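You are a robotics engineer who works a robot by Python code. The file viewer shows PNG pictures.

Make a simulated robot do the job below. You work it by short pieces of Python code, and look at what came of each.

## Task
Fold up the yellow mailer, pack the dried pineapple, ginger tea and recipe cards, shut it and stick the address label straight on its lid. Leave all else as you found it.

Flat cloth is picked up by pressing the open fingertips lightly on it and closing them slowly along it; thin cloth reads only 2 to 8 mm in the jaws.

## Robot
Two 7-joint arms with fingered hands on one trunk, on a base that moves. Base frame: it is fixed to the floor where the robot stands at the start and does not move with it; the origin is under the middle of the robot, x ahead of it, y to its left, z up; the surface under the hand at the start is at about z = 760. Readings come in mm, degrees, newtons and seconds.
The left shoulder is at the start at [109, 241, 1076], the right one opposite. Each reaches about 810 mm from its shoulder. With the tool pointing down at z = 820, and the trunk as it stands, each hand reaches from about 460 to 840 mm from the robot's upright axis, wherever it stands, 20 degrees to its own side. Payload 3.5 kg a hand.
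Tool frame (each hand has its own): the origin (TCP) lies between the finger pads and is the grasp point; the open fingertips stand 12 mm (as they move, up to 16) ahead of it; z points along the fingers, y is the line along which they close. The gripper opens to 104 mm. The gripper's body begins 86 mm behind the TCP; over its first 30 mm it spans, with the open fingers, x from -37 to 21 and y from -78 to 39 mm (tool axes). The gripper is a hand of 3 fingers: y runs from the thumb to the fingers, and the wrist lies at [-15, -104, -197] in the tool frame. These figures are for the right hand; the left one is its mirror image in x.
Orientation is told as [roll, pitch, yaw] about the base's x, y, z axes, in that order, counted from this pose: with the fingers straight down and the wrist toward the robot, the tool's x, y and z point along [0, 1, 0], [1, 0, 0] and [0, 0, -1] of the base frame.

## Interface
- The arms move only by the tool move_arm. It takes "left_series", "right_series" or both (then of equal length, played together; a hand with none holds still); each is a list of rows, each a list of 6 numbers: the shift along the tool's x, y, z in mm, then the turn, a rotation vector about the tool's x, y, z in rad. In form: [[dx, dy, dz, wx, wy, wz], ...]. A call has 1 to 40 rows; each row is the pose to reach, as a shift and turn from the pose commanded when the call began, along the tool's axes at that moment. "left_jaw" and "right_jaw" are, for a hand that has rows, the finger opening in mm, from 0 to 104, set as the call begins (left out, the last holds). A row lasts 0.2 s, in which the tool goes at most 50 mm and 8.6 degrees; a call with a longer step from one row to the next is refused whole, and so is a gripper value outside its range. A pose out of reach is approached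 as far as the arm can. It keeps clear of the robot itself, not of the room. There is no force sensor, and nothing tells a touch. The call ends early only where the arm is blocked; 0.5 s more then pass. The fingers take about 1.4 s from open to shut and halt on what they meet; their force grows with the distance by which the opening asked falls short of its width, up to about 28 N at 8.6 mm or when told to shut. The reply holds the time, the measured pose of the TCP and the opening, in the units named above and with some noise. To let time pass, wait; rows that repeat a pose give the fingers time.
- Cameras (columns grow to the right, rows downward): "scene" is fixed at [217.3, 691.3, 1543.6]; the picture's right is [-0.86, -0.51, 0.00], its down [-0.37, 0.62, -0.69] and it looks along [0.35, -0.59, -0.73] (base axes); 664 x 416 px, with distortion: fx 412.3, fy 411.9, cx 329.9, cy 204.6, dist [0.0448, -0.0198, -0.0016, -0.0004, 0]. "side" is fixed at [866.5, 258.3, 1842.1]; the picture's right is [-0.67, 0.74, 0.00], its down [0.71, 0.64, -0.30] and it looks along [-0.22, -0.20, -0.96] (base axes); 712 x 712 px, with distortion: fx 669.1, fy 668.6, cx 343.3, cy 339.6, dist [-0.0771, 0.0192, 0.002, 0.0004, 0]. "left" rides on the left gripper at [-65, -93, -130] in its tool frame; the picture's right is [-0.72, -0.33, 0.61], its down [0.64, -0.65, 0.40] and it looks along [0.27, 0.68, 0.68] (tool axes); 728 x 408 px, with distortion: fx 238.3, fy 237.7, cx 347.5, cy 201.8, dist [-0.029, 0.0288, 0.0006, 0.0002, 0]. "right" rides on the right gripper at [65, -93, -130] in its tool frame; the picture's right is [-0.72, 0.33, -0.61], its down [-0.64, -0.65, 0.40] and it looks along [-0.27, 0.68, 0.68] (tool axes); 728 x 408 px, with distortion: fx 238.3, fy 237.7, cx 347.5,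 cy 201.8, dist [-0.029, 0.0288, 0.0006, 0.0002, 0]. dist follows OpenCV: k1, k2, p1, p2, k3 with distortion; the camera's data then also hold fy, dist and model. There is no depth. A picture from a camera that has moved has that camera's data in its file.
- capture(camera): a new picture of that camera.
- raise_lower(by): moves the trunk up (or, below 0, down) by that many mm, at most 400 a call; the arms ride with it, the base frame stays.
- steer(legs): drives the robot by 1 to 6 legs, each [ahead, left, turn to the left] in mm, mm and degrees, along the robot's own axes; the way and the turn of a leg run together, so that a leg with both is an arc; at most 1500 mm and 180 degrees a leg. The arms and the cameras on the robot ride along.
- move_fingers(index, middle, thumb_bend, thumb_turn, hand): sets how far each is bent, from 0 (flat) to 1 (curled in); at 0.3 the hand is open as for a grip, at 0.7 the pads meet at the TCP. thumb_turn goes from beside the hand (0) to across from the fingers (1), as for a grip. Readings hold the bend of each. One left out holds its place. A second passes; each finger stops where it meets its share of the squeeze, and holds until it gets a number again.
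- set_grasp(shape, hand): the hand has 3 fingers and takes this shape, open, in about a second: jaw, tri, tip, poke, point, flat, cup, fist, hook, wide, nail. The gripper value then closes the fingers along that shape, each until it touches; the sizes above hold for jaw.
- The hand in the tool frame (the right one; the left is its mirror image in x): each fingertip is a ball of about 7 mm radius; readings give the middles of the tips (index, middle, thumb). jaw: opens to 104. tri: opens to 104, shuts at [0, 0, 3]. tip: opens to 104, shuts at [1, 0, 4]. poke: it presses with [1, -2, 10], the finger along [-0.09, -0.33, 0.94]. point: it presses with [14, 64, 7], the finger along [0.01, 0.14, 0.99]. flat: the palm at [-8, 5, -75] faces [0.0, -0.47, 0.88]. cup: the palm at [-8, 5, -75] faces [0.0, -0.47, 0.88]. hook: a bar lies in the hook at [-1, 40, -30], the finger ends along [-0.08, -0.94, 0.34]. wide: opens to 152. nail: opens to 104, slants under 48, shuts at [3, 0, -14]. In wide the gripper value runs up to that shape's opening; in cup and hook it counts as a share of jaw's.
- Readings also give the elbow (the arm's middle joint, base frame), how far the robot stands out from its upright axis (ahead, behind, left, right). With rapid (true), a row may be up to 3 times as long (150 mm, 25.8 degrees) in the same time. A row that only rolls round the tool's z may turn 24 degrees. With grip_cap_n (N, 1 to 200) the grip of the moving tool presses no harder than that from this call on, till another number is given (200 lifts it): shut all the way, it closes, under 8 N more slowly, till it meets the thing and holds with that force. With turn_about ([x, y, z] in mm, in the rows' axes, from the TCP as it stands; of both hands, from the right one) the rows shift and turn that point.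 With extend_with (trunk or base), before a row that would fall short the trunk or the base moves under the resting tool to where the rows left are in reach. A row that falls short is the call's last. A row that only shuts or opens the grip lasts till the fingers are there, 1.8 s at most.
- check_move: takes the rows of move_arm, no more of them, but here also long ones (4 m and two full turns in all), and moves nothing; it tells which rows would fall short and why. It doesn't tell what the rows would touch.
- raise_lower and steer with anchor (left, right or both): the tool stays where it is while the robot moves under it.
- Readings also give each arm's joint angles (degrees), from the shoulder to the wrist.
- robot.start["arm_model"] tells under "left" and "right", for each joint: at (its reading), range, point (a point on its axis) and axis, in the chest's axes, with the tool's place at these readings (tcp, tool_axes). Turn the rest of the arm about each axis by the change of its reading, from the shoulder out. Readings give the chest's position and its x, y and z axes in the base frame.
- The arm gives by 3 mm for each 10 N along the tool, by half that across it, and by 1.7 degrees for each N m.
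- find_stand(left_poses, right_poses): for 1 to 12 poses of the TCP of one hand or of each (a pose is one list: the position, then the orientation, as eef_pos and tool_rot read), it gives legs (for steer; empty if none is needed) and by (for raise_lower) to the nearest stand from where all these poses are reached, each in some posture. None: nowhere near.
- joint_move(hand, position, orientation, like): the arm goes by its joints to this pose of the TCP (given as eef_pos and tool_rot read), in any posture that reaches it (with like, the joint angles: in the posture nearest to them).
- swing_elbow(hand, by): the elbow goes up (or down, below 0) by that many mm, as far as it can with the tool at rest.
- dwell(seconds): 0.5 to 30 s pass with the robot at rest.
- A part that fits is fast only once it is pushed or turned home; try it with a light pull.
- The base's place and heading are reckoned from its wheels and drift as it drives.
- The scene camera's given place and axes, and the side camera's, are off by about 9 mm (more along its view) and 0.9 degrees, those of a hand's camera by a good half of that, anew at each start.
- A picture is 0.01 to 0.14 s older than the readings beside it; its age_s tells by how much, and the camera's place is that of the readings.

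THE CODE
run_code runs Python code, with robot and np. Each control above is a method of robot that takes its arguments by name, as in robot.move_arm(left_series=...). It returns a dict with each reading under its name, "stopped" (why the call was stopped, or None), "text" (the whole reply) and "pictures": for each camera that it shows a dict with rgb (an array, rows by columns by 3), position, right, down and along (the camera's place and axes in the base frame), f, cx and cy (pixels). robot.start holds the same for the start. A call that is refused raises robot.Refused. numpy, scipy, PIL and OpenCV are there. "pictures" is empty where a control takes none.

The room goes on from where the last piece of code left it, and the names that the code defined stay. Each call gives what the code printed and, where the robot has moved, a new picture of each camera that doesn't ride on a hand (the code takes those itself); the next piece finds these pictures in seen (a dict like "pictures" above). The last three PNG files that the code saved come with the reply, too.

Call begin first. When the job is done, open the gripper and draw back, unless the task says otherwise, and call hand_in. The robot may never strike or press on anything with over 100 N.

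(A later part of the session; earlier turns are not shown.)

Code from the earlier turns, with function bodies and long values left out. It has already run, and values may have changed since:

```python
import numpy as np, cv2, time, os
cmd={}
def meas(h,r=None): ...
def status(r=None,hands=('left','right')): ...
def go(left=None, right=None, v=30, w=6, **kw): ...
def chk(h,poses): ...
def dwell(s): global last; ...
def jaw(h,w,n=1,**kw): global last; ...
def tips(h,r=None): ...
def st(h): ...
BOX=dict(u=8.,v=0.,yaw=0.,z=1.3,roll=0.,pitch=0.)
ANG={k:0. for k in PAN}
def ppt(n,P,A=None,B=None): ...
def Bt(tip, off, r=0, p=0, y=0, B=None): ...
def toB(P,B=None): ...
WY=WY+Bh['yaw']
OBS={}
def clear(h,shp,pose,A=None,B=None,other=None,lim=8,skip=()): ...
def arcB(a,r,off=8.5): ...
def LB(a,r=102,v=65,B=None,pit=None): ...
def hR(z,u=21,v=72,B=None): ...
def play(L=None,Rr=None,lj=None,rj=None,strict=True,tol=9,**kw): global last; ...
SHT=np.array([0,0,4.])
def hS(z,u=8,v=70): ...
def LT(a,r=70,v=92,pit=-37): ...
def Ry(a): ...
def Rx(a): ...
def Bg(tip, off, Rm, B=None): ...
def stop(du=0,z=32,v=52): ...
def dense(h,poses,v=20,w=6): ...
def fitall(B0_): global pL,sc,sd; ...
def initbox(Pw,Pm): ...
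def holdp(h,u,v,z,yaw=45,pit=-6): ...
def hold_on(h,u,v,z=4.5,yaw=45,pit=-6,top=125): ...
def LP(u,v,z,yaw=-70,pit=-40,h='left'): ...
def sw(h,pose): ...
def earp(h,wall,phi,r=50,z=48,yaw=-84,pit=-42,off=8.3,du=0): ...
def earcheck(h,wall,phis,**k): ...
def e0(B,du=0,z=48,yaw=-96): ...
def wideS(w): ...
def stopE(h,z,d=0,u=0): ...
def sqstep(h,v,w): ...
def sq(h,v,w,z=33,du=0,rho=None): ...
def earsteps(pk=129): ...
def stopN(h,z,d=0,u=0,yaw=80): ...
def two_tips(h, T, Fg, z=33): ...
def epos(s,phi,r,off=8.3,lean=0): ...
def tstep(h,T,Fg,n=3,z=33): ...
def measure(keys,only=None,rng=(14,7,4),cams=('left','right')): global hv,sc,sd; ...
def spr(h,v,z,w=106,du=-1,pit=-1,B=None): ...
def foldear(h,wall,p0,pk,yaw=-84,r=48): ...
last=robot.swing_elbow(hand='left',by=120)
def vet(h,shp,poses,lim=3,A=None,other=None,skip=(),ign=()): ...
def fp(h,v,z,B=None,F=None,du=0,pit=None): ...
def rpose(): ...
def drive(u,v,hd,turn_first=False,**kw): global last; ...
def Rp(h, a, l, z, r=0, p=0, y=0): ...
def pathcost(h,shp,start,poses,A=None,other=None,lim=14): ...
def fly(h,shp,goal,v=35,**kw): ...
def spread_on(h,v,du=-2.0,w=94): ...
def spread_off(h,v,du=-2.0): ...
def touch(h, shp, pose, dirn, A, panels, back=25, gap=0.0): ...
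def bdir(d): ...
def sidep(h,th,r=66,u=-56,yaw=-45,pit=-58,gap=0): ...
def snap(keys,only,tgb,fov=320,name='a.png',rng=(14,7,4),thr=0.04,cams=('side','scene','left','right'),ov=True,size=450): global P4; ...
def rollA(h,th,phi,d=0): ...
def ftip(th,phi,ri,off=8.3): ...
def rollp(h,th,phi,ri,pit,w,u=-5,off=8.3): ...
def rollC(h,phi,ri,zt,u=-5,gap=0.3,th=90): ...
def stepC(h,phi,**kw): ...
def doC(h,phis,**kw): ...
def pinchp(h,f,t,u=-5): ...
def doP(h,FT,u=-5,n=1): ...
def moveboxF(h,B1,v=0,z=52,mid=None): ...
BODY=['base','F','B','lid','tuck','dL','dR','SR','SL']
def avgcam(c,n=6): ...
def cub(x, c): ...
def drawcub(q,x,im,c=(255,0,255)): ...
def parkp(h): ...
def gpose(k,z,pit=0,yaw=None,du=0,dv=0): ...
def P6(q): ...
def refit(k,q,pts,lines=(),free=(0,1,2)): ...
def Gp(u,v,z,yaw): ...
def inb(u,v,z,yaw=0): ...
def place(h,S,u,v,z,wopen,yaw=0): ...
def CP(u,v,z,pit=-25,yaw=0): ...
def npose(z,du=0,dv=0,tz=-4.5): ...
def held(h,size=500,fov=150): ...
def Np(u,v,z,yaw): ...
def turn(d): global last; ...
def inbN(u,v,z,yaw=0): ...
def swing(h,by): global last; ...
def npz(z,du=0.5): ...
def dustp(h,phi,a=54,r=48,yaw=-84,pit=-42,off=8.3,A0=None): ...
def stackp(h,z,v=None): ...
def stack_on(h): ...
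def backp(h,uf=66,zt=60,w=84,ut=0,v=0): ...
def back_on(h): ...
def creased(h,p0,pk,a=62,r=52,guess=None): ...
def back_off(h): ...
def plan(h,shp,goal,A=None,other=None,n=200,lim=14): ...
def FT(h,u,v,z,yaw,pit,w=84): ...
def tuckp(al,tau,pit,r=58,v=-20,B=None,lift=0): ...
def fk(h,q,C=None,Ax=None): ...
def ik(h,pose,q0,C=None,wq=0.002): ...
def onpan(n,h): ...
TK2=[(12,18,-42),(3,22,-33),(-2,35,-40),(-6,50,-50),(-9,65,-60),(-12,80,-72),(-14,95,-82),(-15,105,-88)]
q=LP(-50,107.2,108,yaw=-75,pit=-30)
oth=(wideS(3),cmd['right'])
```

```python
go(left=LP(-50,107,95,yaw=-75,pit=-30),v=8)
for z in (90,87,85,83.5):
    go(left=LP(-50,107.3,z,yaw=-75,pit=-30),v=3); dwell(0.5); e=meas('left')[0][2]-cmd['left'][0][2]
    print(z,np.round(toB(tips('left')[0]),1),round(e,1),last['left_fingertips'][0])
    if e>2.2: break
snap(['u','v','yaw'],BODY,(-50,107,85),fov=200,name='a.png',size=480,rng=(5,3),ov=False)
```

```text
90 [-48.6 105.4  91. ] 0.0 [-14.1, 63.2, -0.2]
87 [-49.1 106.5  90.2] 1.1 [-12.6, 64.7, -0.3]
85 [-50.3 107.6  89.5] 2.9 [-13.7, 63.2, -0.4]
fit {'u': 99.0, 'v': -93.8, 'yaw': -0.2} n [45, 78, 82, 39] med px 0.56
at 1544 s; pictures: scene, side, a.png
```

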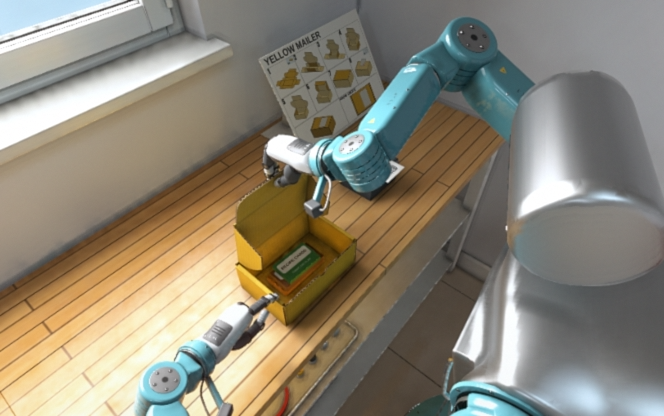

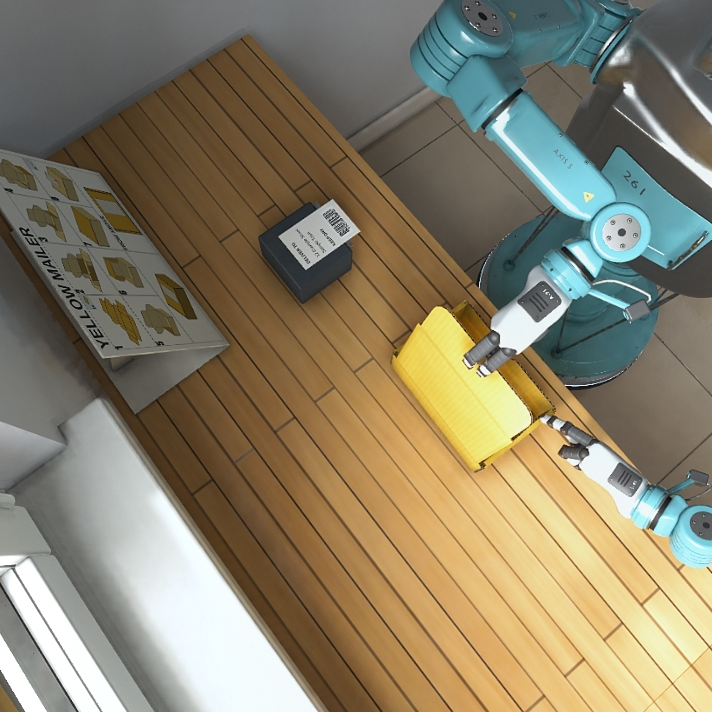

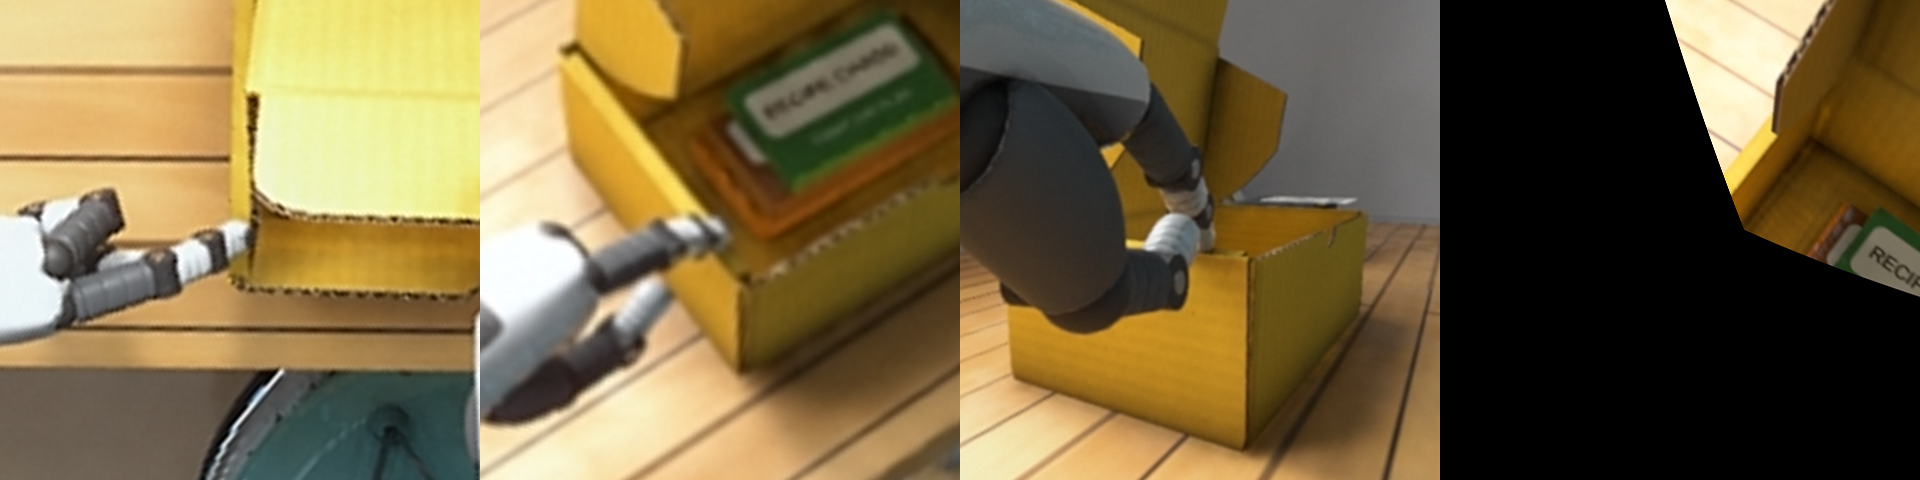

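```python
def tk(tau,pit,psi=9,r=57,v=-2):
    d=np.sqrt(137**2+r*r+2*137*r*np.cos(np.radians(tau))); al=psi-np.degrees(np.arcsin(r*np.sin(np.radians(tau))/d))
    return tuckp(al,tau,pit,r=r,v=v,B=87)
K3=[(15,-28),(28,-33),(40,-40),(52,-48),(65,-57),(78,-66),(90,-74),(100,-79),(108,-82)]
P3=[tk(*k)[0] for k in K3]
L=dense('right',P3,v=20,w=5); print(len(L),chk('right',L)[:200],[sw('right',q) for q in P3])
go(right=P3[:4],v=3,w=2); dwell(0.5); st('right'); st('left')
ANG.update(tk(45,0)[1])
snap(['u','v','yaw','B','lid','tuck'],BODY,(40,0,150),fov=400,name='a.png',size=480,rng=(14,7,3))
print(onpan('tuck','right'))
```

```text
14 every row is in reach
right fingertips at the last pose, as now bent (base frame): [[605.0, 270.0, 975.0], [601.0, 253.0, 974.0], [602.0, 264.0, 963.0]] [386, 376, 365, 359, 359, 369, 386, 401, 412]
right tips [[147.0, -90.0, 268.8], [146.4, -106.5, 268.4], [138.6, -96.4, 260.0]] err [-2.5 -0.3  7.7] 0.9 loc [[6.3, 5.2, 3.6], [-10.2, 4.6, 3.3], [-0.1, -6.9, 3.0]] w 0.0
left tips [[51.2, 14.9, 89.0], [51.5, 106.9, 102.5], [37.0, 53.7, 96.8]] err [0.7 0.8 3.7] 0.7 loc [[-13.5, 62.3, 0.6], [10.2, -7.3, -56.4], [-17.4, 30.9, -27.2]] w 95.8
fit {'u': 99.0, 'v': -94.8, 'yaw': -1.0, 'B': 84.0, 'lid': 8.6, 'tuck': 31.7} n [50, 70, 71, 38] med px 0.62
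[[344.4, 5.7, -8.0], [344.2, -10.8, -7.6], [341.8, -0.8, 3.8]]
at 1547 s; pictures: scene, side, a.png
```

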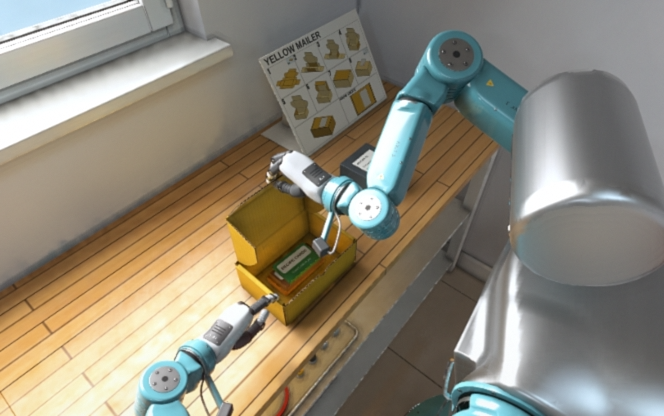

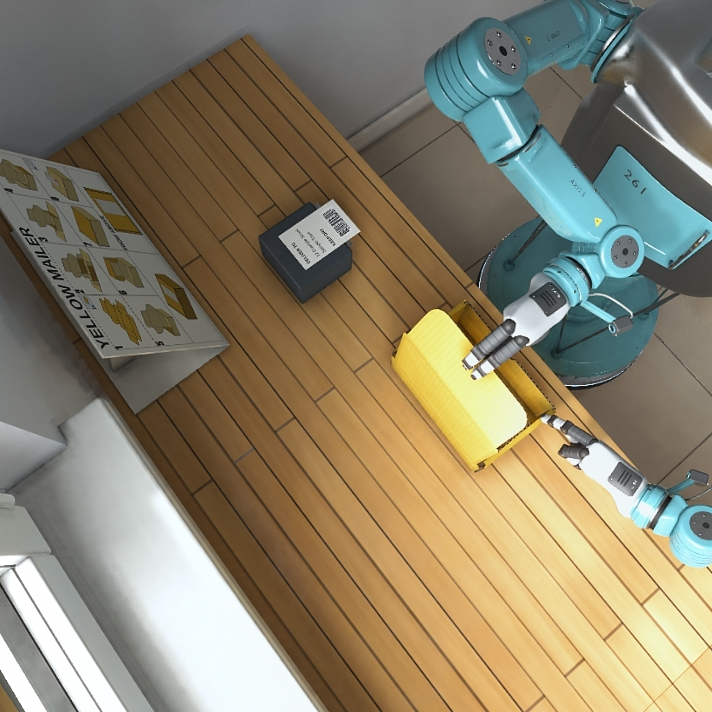

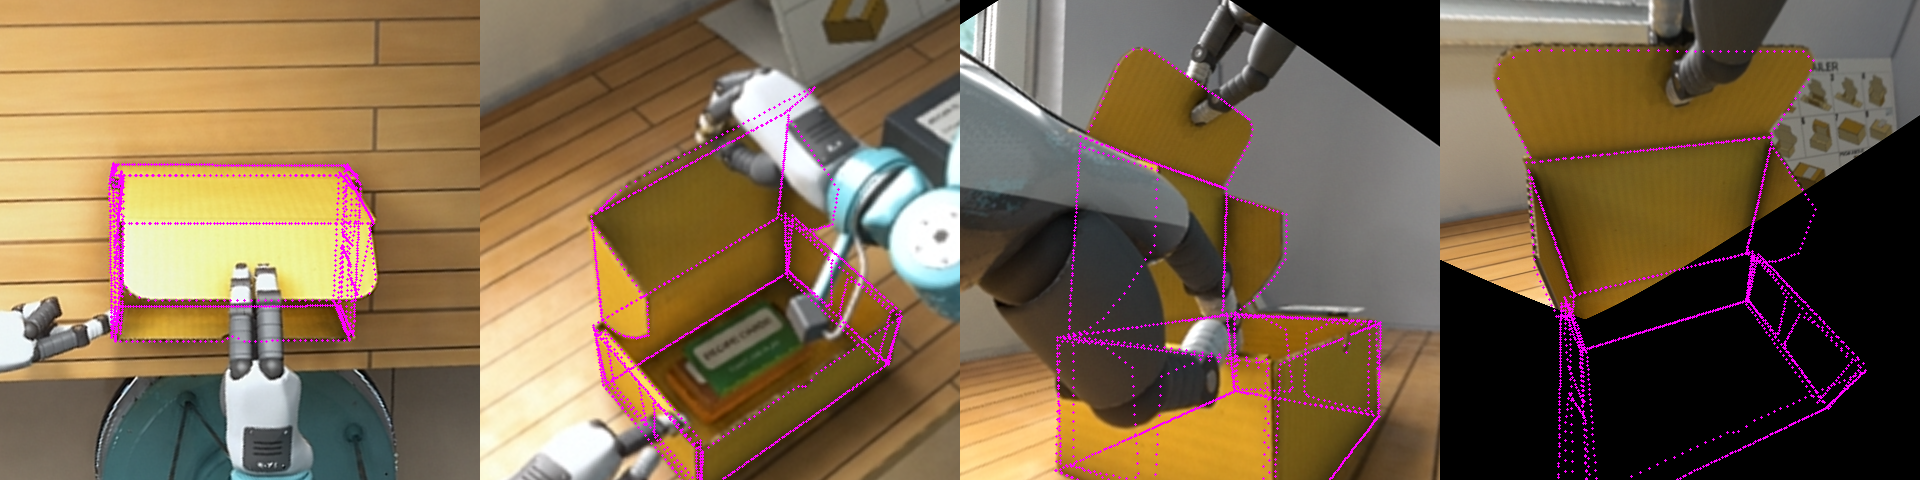

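```python
K3=[(62,-54),(72,-62),(80,-68)]
go(right=[tk(*k,psi=9,r=56)[0] for k in K3],v=3,w=2); dwell(0.5); st('right'); st('left')
ANG.update(tk(72,0)[1]); ANG['B']=85; ANG['lid']+=2
snap(['u','v','yaw','B','lid','tuck'],BODY,(40,0,150),fov=400,name='a.png',size=480,rng=(14,7,3))
print(onpan('tuck','right'))
```

```text
right tips [[148.3, -90.2, 243.2], [147.7, -106.8, 242.2], [143.5, -95.4, 231.4]] err [-2.3  1.3  2.7] 0.5 loc [[6.3, 4.5, 3.2], [-10.3, 3.4, 3.2], [1.0, -8.2, 3.2]] w 0.0
left tips [[50.4, 13.2, 89.1], [51.2, 106.1, 102.0], [36.5, 52.9, 96.5]] err [ 0.3 -0.1  3.3] 0.8 loc [[-14.0, 63.1, 0.6], [10.2, -7.3, -56.4], [-17.4, 30.9, -27.2]] w 0.0
fit {'u': 100.7, 'v': -96.0, 'yaw': -1.3, 'B': 85.6, 'lid': -2.4, 'tuck': 75.4} n [65, 41, 60, 54] med px 0.7
[[340.4, 6.9, -7.5], [340.2, -9.7, -6.4], [340.4, 1.6, 5.2]]
at 1551 s; pictures: scene, side, a.png
```

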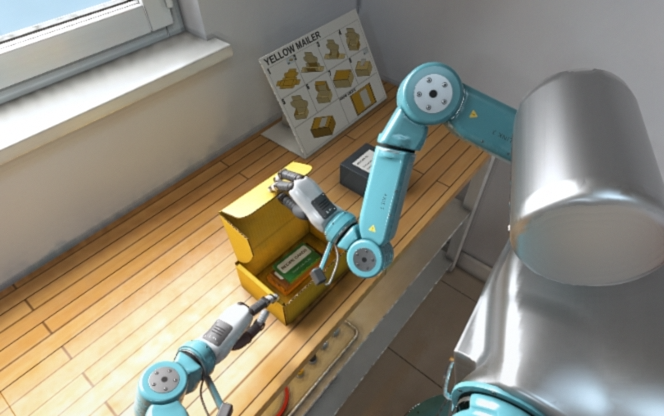

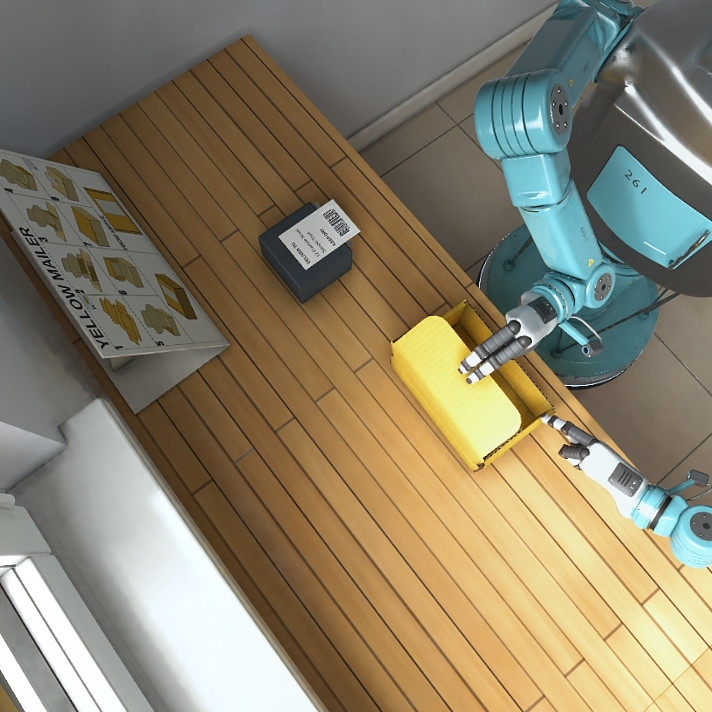

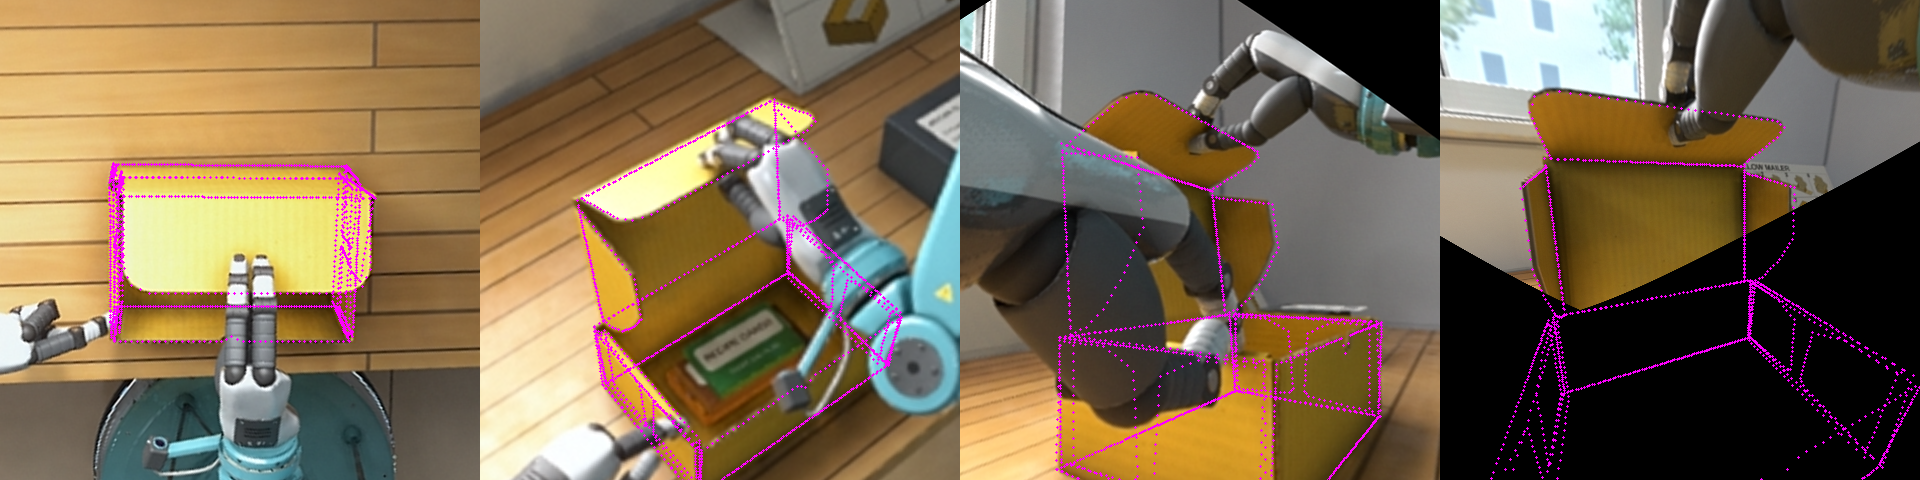

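```python
K3=[(88,-72),(97,-77),(106,-81)]
Q=[tk(*k,psi=9,r=53,v=-1)[0] for k in K3]
print(chk('right',dense('right',Q,v=10,w=4))[:200])
go(right=Q,v=3,w=2); dwell(1.0); st('right'); st('left')
ANG.update(tk(103,0,r=53)[1]); ANG['B']=85; ANG['lid']+=2
snap(['u','v','yaw','B','lid','tuck'],BODY,(40,0,150),fov=400,name='a.png',size=480,rng=(14,7,3))
print(onpan('tuck','right'))
```

```text
right hand would fall short: row 4, 5 (row 4: joint 3, 6 at its end (1 is at the shoulder); short by 5.0 mm and 3.0 degrees; another posture of the arm reaches the last pose; with extend_with the robo
NOTE: right hand out of reach, approached as far as the arm can: row 6 (row 6: joint 3, 6 at its end (1 is at the shoulder); short by 5.0 mm and 3.0 degrees) {'right hand out of reach, approached as far as the arm can': 'row 6 (row 6: joint 3, 6 at its end (1 is at the shoulder); short by 5.0 mm and 3.0 degrees)'}
OFF right 15.1 6.2 cmd diff 12.4
Traceback (most recent call last):
  File "code216", line 4, in <module>
    go(right=Q,v=3,w=2); dwell(1.0); st('right'); st('left')
    ~~^^^^^^^^^^^^^^^^^
  File "code3", line 57, in go
    return play(L or None,Rr or None,**kw)
  File "code50", line 26, in play
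    if strict: raise Stop(last['stopped'] or 'fell short')
               ^^^^^^^^^^^^^^^^^^^^^^^^^^^^^^^^^^^^^^^^^^^
Stop: fell short
at 1552 s; pictures: scene, side
```

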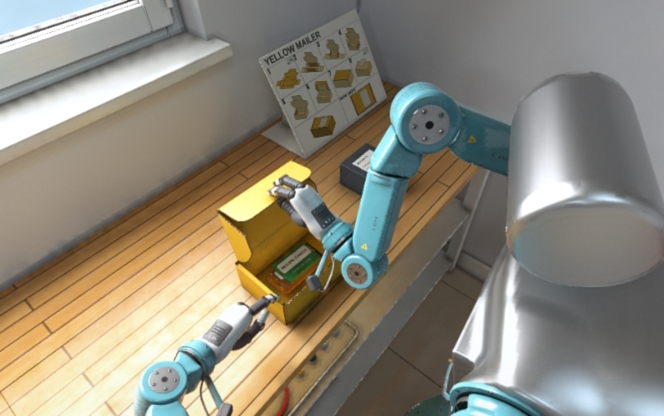

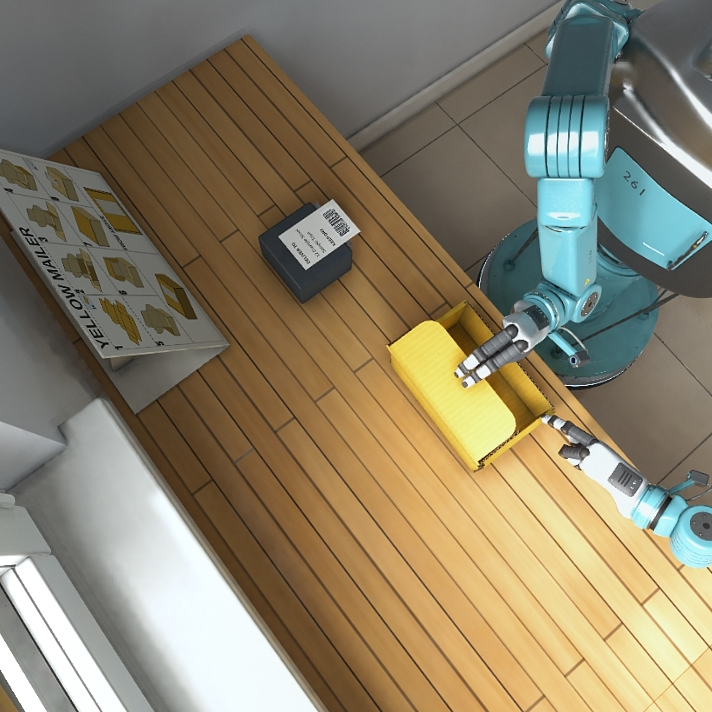

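```python
status(); st('left')
ANG.update(tk(88,0,r=53)[1]); ANG['B']=85; ANG['lid']+=2
snap(['u','v','yaw','B','lid','tuck'],BODY,(40,0,150),fov=400,name='a.png',size=480,rng=(14,7,3))
print(onpan('tuck','right'))
for pit in (-62,-66,-70,-74):
    Q=[tk(96,(pit-72)/2,psi=9,r=53,v=-1)[0],tk(106,pit,psi=9,r=53,v=-1)[0]]
    print(pit,chk('right',dense('right',Q,v=5,w=2))[:130],clear('right',wideS(3),Q[1],tk(106,pit,r=53,v=-1)[1],lim=3))
```

```text
left [533.4, 446.1, 817.3] [0.1, -30.8, -86.4] w 96.1 err [0.2 0.3 3.9] 0.0 q [61.6, 55.5, -58.5, 92.3, 132.5, -53.3, -78.2]
right [598.0, 263.1, 987.6] [-0.1, -74.8, -11.8] w 0.0 err [-2.3 -0.3  1.6] 0.0 q [131.9, -20.6, -146.1, 107.5, 30.2, -115.8, 154.9]
t 1552.3 stopped None
left tips [[50.0, 14.0, 89.2], [51.2, 106.2, 102.0], [36.5, 53.0, 96.5]] err [0.2 0.3 3.9] 0.0 loc [[-14.2, 62.5, 0.1], [10.2, -7.3, -56.4], [-17.4, 30.9, -27.2]] w 96.1
fit {'u': 101.1, 'v': -96.1, 'yaw': -1.2, 'B': 78.4, 'lid': 5.3, 'tuck': 87.0} n [62, 37, 60, 39] med px 0.52
[[340.7, 5.5, -6.8], [340.7, -11.1, -5.8], [342.2, -0.3, 5.0]]
-62 every row is in reach
right fingertips at the last pose, as now bent (base frame): [[607.0, 267.0, 976.0], [604.0, 251.0, 976.0],  {'tuck:mtip': -1.0, 'tuck:t2': -1.6, 'tuck:itip': -1.8, 'tuck:ttip': -2.5}
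-66 every row is in reach
right fingertips at the last pose, as now bent (base frame): [[607.0, 267.0, 976.0], [604.0, 252.0, 976.0],  {'tuck:mtip': -0.7, 'tuck:t2': -0.5, 'tuck:itip': -1.6, 'tuck:ttip': -1.1}
-70 every row is in reach
right fingertips at the last pose, as now bent (base frame): [[607.0, 267.0, 976.0], [604.0, 252.0, 976.0],  {'tuck:mtip': -0.4, 'tuck:t2': 0.8, 'tuck:itip': -1.4, 'tuck:ttip': -0.2}
-74 every row is in reach
right fingertips at the last pose, as now bent (base frame): [[607.0, 267.0, 976.0], [603.0, 252.0, 976.0],  {'tuck:mtip': -0.2, 'tuck:t2': 2.2, 'tuck:itip': -1.2, 'tuck:ttip': 0.1}
at 1552 s; pictures: scene, side, a.png
```

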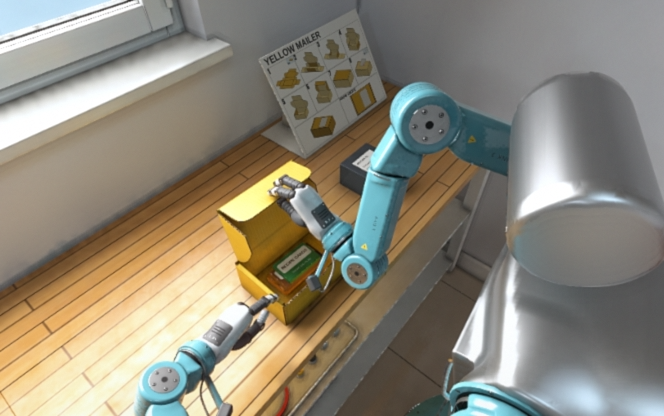

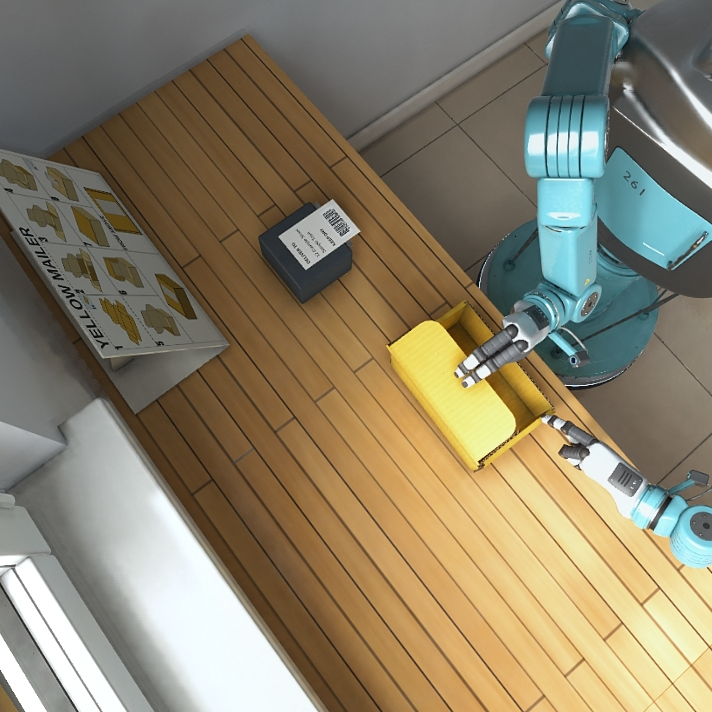

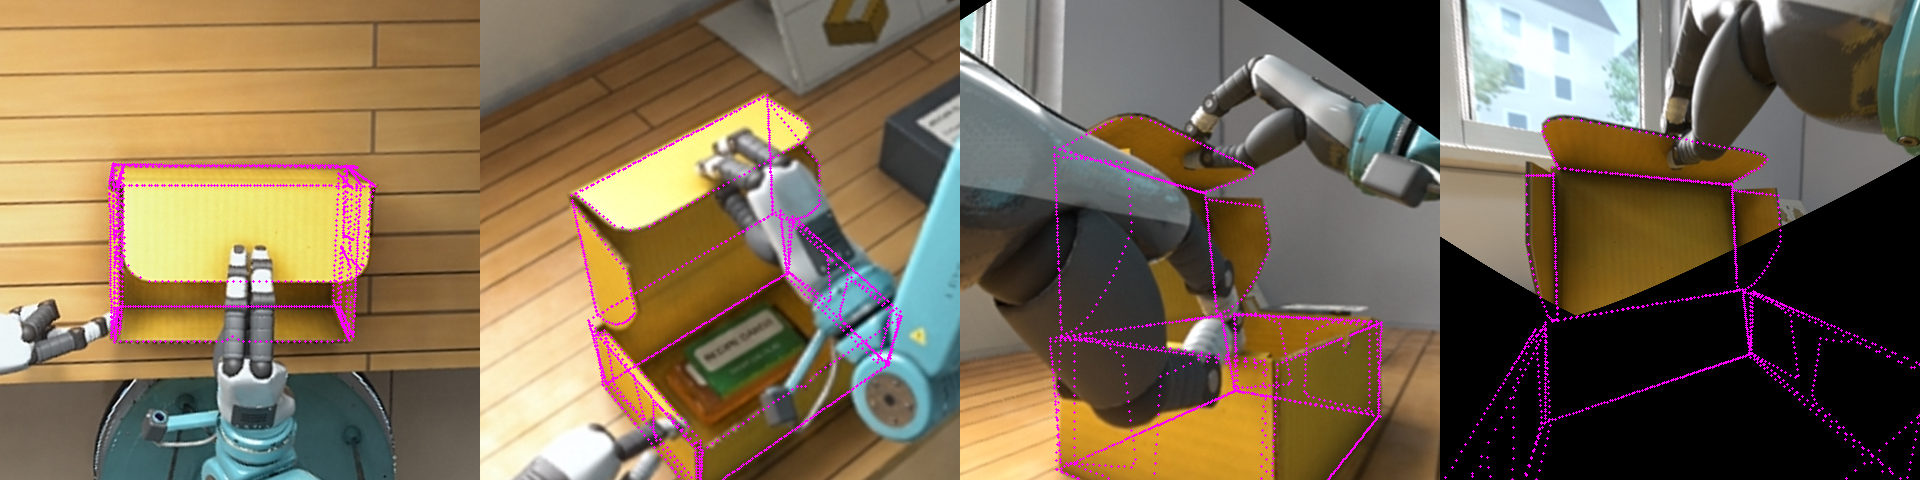

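```python
def tk(tau,pit,psi=9,r=57,v=-2,B=87):
    d=np.sqrt(137**2+r*r+2*137*r*np.cos(np.radians(tau))); al=psi-np.degrees(np.arcsin(r*np.sin(np.radians(tau))/d))
    return tuckp(al,tau,pit,r=r,v=v,B=B)
Q=[tk(96,-73,psi=12,r=53,v=-1,B=82)[0],tk(104,-73,psi=12,r=53,v=-1,B=82)[0]]
print(np.round(toB(cmd['right'][0])),[np.round(toB(q[0])) for q in Q])
c=chk('right',dense('right',Q,v=3,w=2)); print(c[:100])
if c.startswith('every'):
    go(right=Q,v=3,w=2); dwell(1.0); st('right')
    ANG.update(tk(101,0,psi=12,r=53,B=82)[1])
    snap(['u','v','yaw','B','lid','tuck'],BODY,(40,0,150),fov=400,name='a.png',size=480,rng=(10,5,3))
    print(onpan('tuck','right'))
```

```text
[ 49.  -0. 226.] [array([ 49.,  -1., 220.]), array([ 50.,  -1., 213.])]
every row is in reach
right fingertips at the last pose, as now bent (base frame): [[606.0, 267.0, 9
right tips [[156.3, -89.4, 220.2], [155.7, -105.3, 221.3], [151.9, -95.9, 208.9]] err [0.3 1.8 5.3] 0.8 loc [[7.0, 2.8, 3.7], [-8.9, 3.9, 3.2], [0.3, -9.2, 2.8]] w 0.0
fit {'u': 100.4, 'v': -97.5, 'yaw': -0.7, 'B': 75.9, 'lid': 7.9, 'tuck': 96.8} n [68, 47, 69, 44] med px 0.94
[[337.4, 8.8, -5.7], [337.7, -7.1, -6.8], [341.8, 2.1, 5.6]]
at 1555 s; pictures: scene, side, a.png
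```

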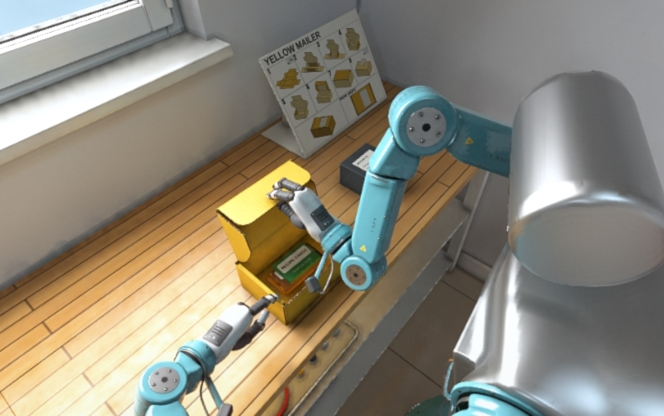

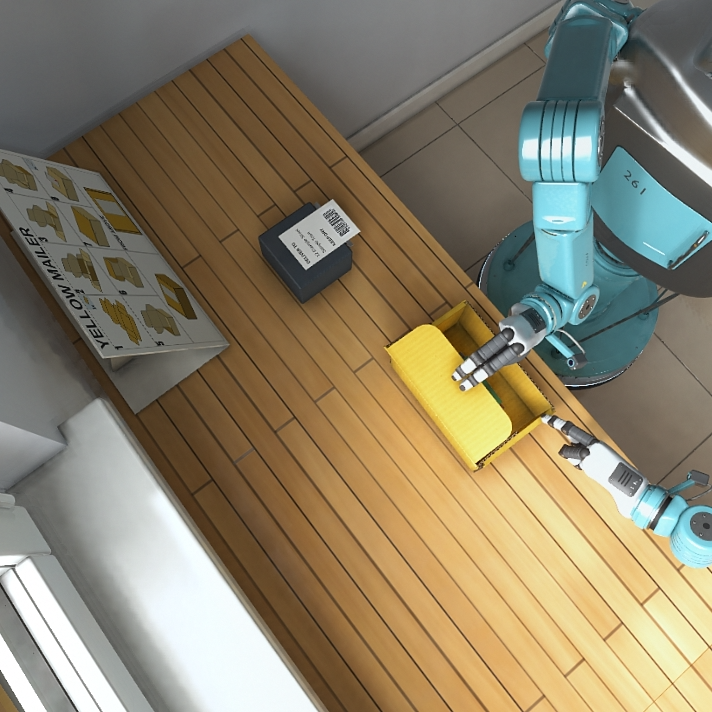

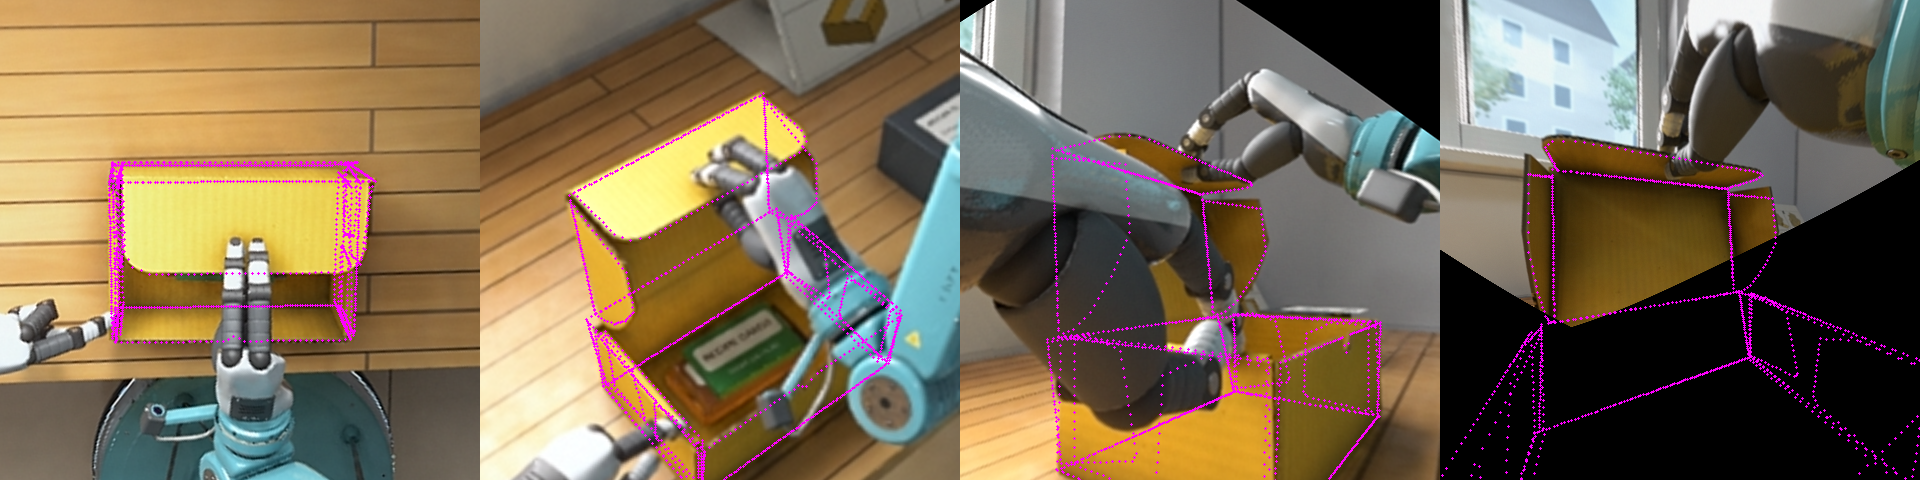

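```python
Q=[tk(85,-68,psi=14,r=52,v=0,B=82)[0],tk(72,-64,psi=19,r=52,v=0,B=84)[0],tk(60,-62,psi=24,r=52,v=0,B=87)[0]]
c=chk('right',dense('right',Q,v=4,w=2)); print(c[:100])
if c.startswith('every'):
    go(right=Q,v=4,w=2); dwell(0.7); st('right')
    ANG.update(tk(60,0,psi=24,r=52,B=85)[1])
    snap(['u','v','yaw','B','lid','tuck'],BODY,(40,0,150),fov=400,name='a.png',size=480,rng=(14,7,3))
    print(onpan('tuck','right')); status()
```

```text
every row is in reach
right fingertips at the last pose, as now bent (base frame): [[560.0, 278.0, 9
right tips [[108.1, -90.7, 239.5], [108.6, -110.5, 240.2], [102.4, -97.2, 229.0]] err [0.9 0.  0.8] 0.4 loc [[6.8, 2.8, 2.8], [-13.0, 3.7, 3.2], [0.3, -9.2, 2.8]] w 0.0
fit {'u': 99.1, 'v': -98.9, 'yaw': -0.2, 'B': 86.0, 'lid': 12.1, 'tuck': 64.0} n [62, 33, 82, 53] med px 0.51
[[340.8, 8.2, -7.0], [340.5, -11.7, -7.7], [343.0, 1.7, 4.9]]
left [532.8, 446.0, 815.4] [0.1, -30.8, -86.5] w 0.0 err [-0.4  0.2  2. ] 0.1 q [61.4, 55.3, -58.5, 91.9, 132.6, -53.5, -78.6]
right [554.8, 271.8, 998.4] [-0.2, -61.8, -11.7] w 0.0 err [ 0.9 -0.2  0.8] 0.4 q [134.9, -11.0, -130.2, 119.6, 32.8, -115.6, 145.0]
t 1558.9 stopped None
at 1559 s; pictures: scene, side, a.png
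```

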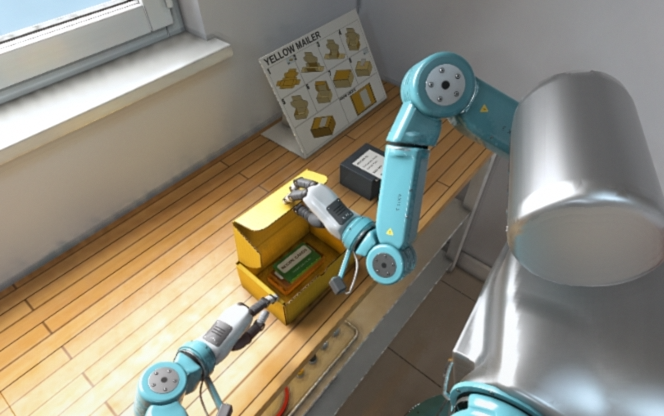

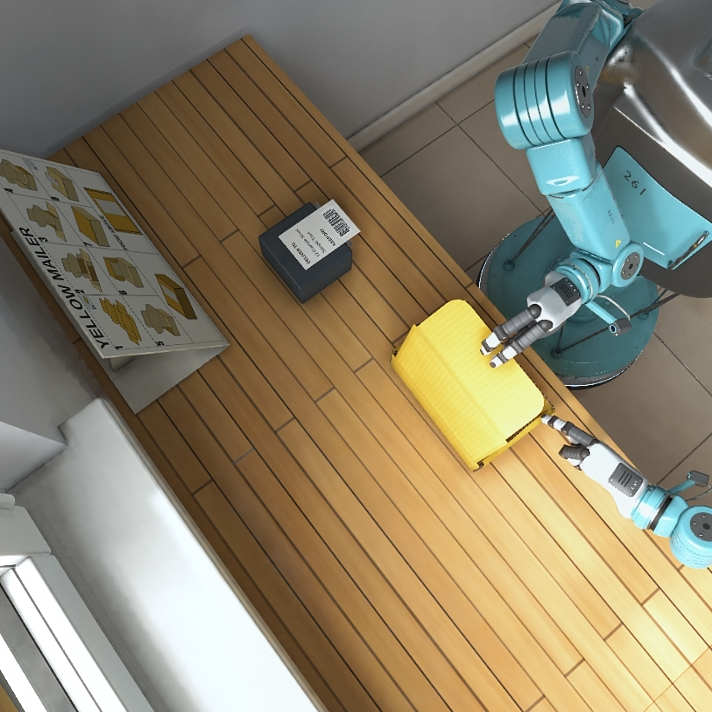

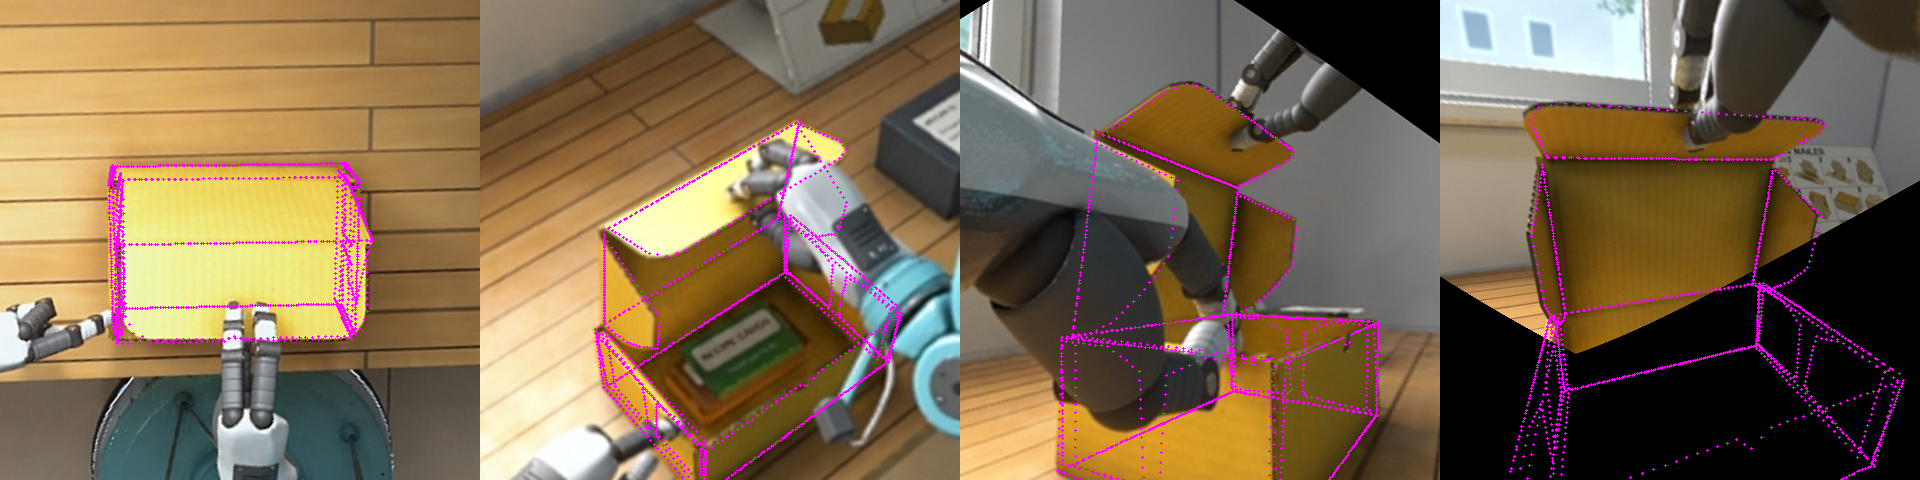

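```python
p,R=cmd['right']
Q=[(p-R[:,2]*20+[0,0,6],Bt((0,0,0),SHT,0,-56,0)[1]),(p-R[:,2]*55+[0,0,25],Bt((0,0,0),SHT,0,-45,0)[1])]
c=chk('right',dense('right',Q,v=10,w=3)); print(c[:150])
if c.startswith('every'):
    jaw('right',50,grip_cap_n=200); dwell(1.2)
    go(right=Q,v=8,w=3); dwell(0.7)
    ANG.update(lid=8,tuck=58)
    snap(['u','v','yaw','B','lid','tuck'],BODY,(40,0,150),fov=400,name='a.png',size=480,rng=(14,7,3))
    status()
```

```text
every row is in reach
right fingertips at the last pose, as now bent (base frame): [[513.0, 288.0, 1049.0], [509.0, 268.0, 1050.0], [503.0, 284.0, 104
fit {'u': 99.7, 'v': -95.7, 'yaw': -0.3, 'B': 82.0, 'lid': 12.4, 'tuck': 62.4} n [43, 60, 83, 40] med px 0.57
left [533.1, 445.9, 815.3] [0.1, -30.7, -86.5] w 95.9 err [-0.1  0.1  1.9] 0.1 q [61.5, 55.5, -58.5, 92.1, 132.6, -53.4, -78.4]
right [506.1, 282.5, 1049.3] [0.2, -44.7, -11.5] w 49.3 err [-0.2  0.8  0.9] 0.4 q [143.2, 0.4, -108.9, 126.6, 50.7, -108.0, 131.5]
t 1564.9 stopped None
at 1565 s; pictures: scene, side, a.png
```

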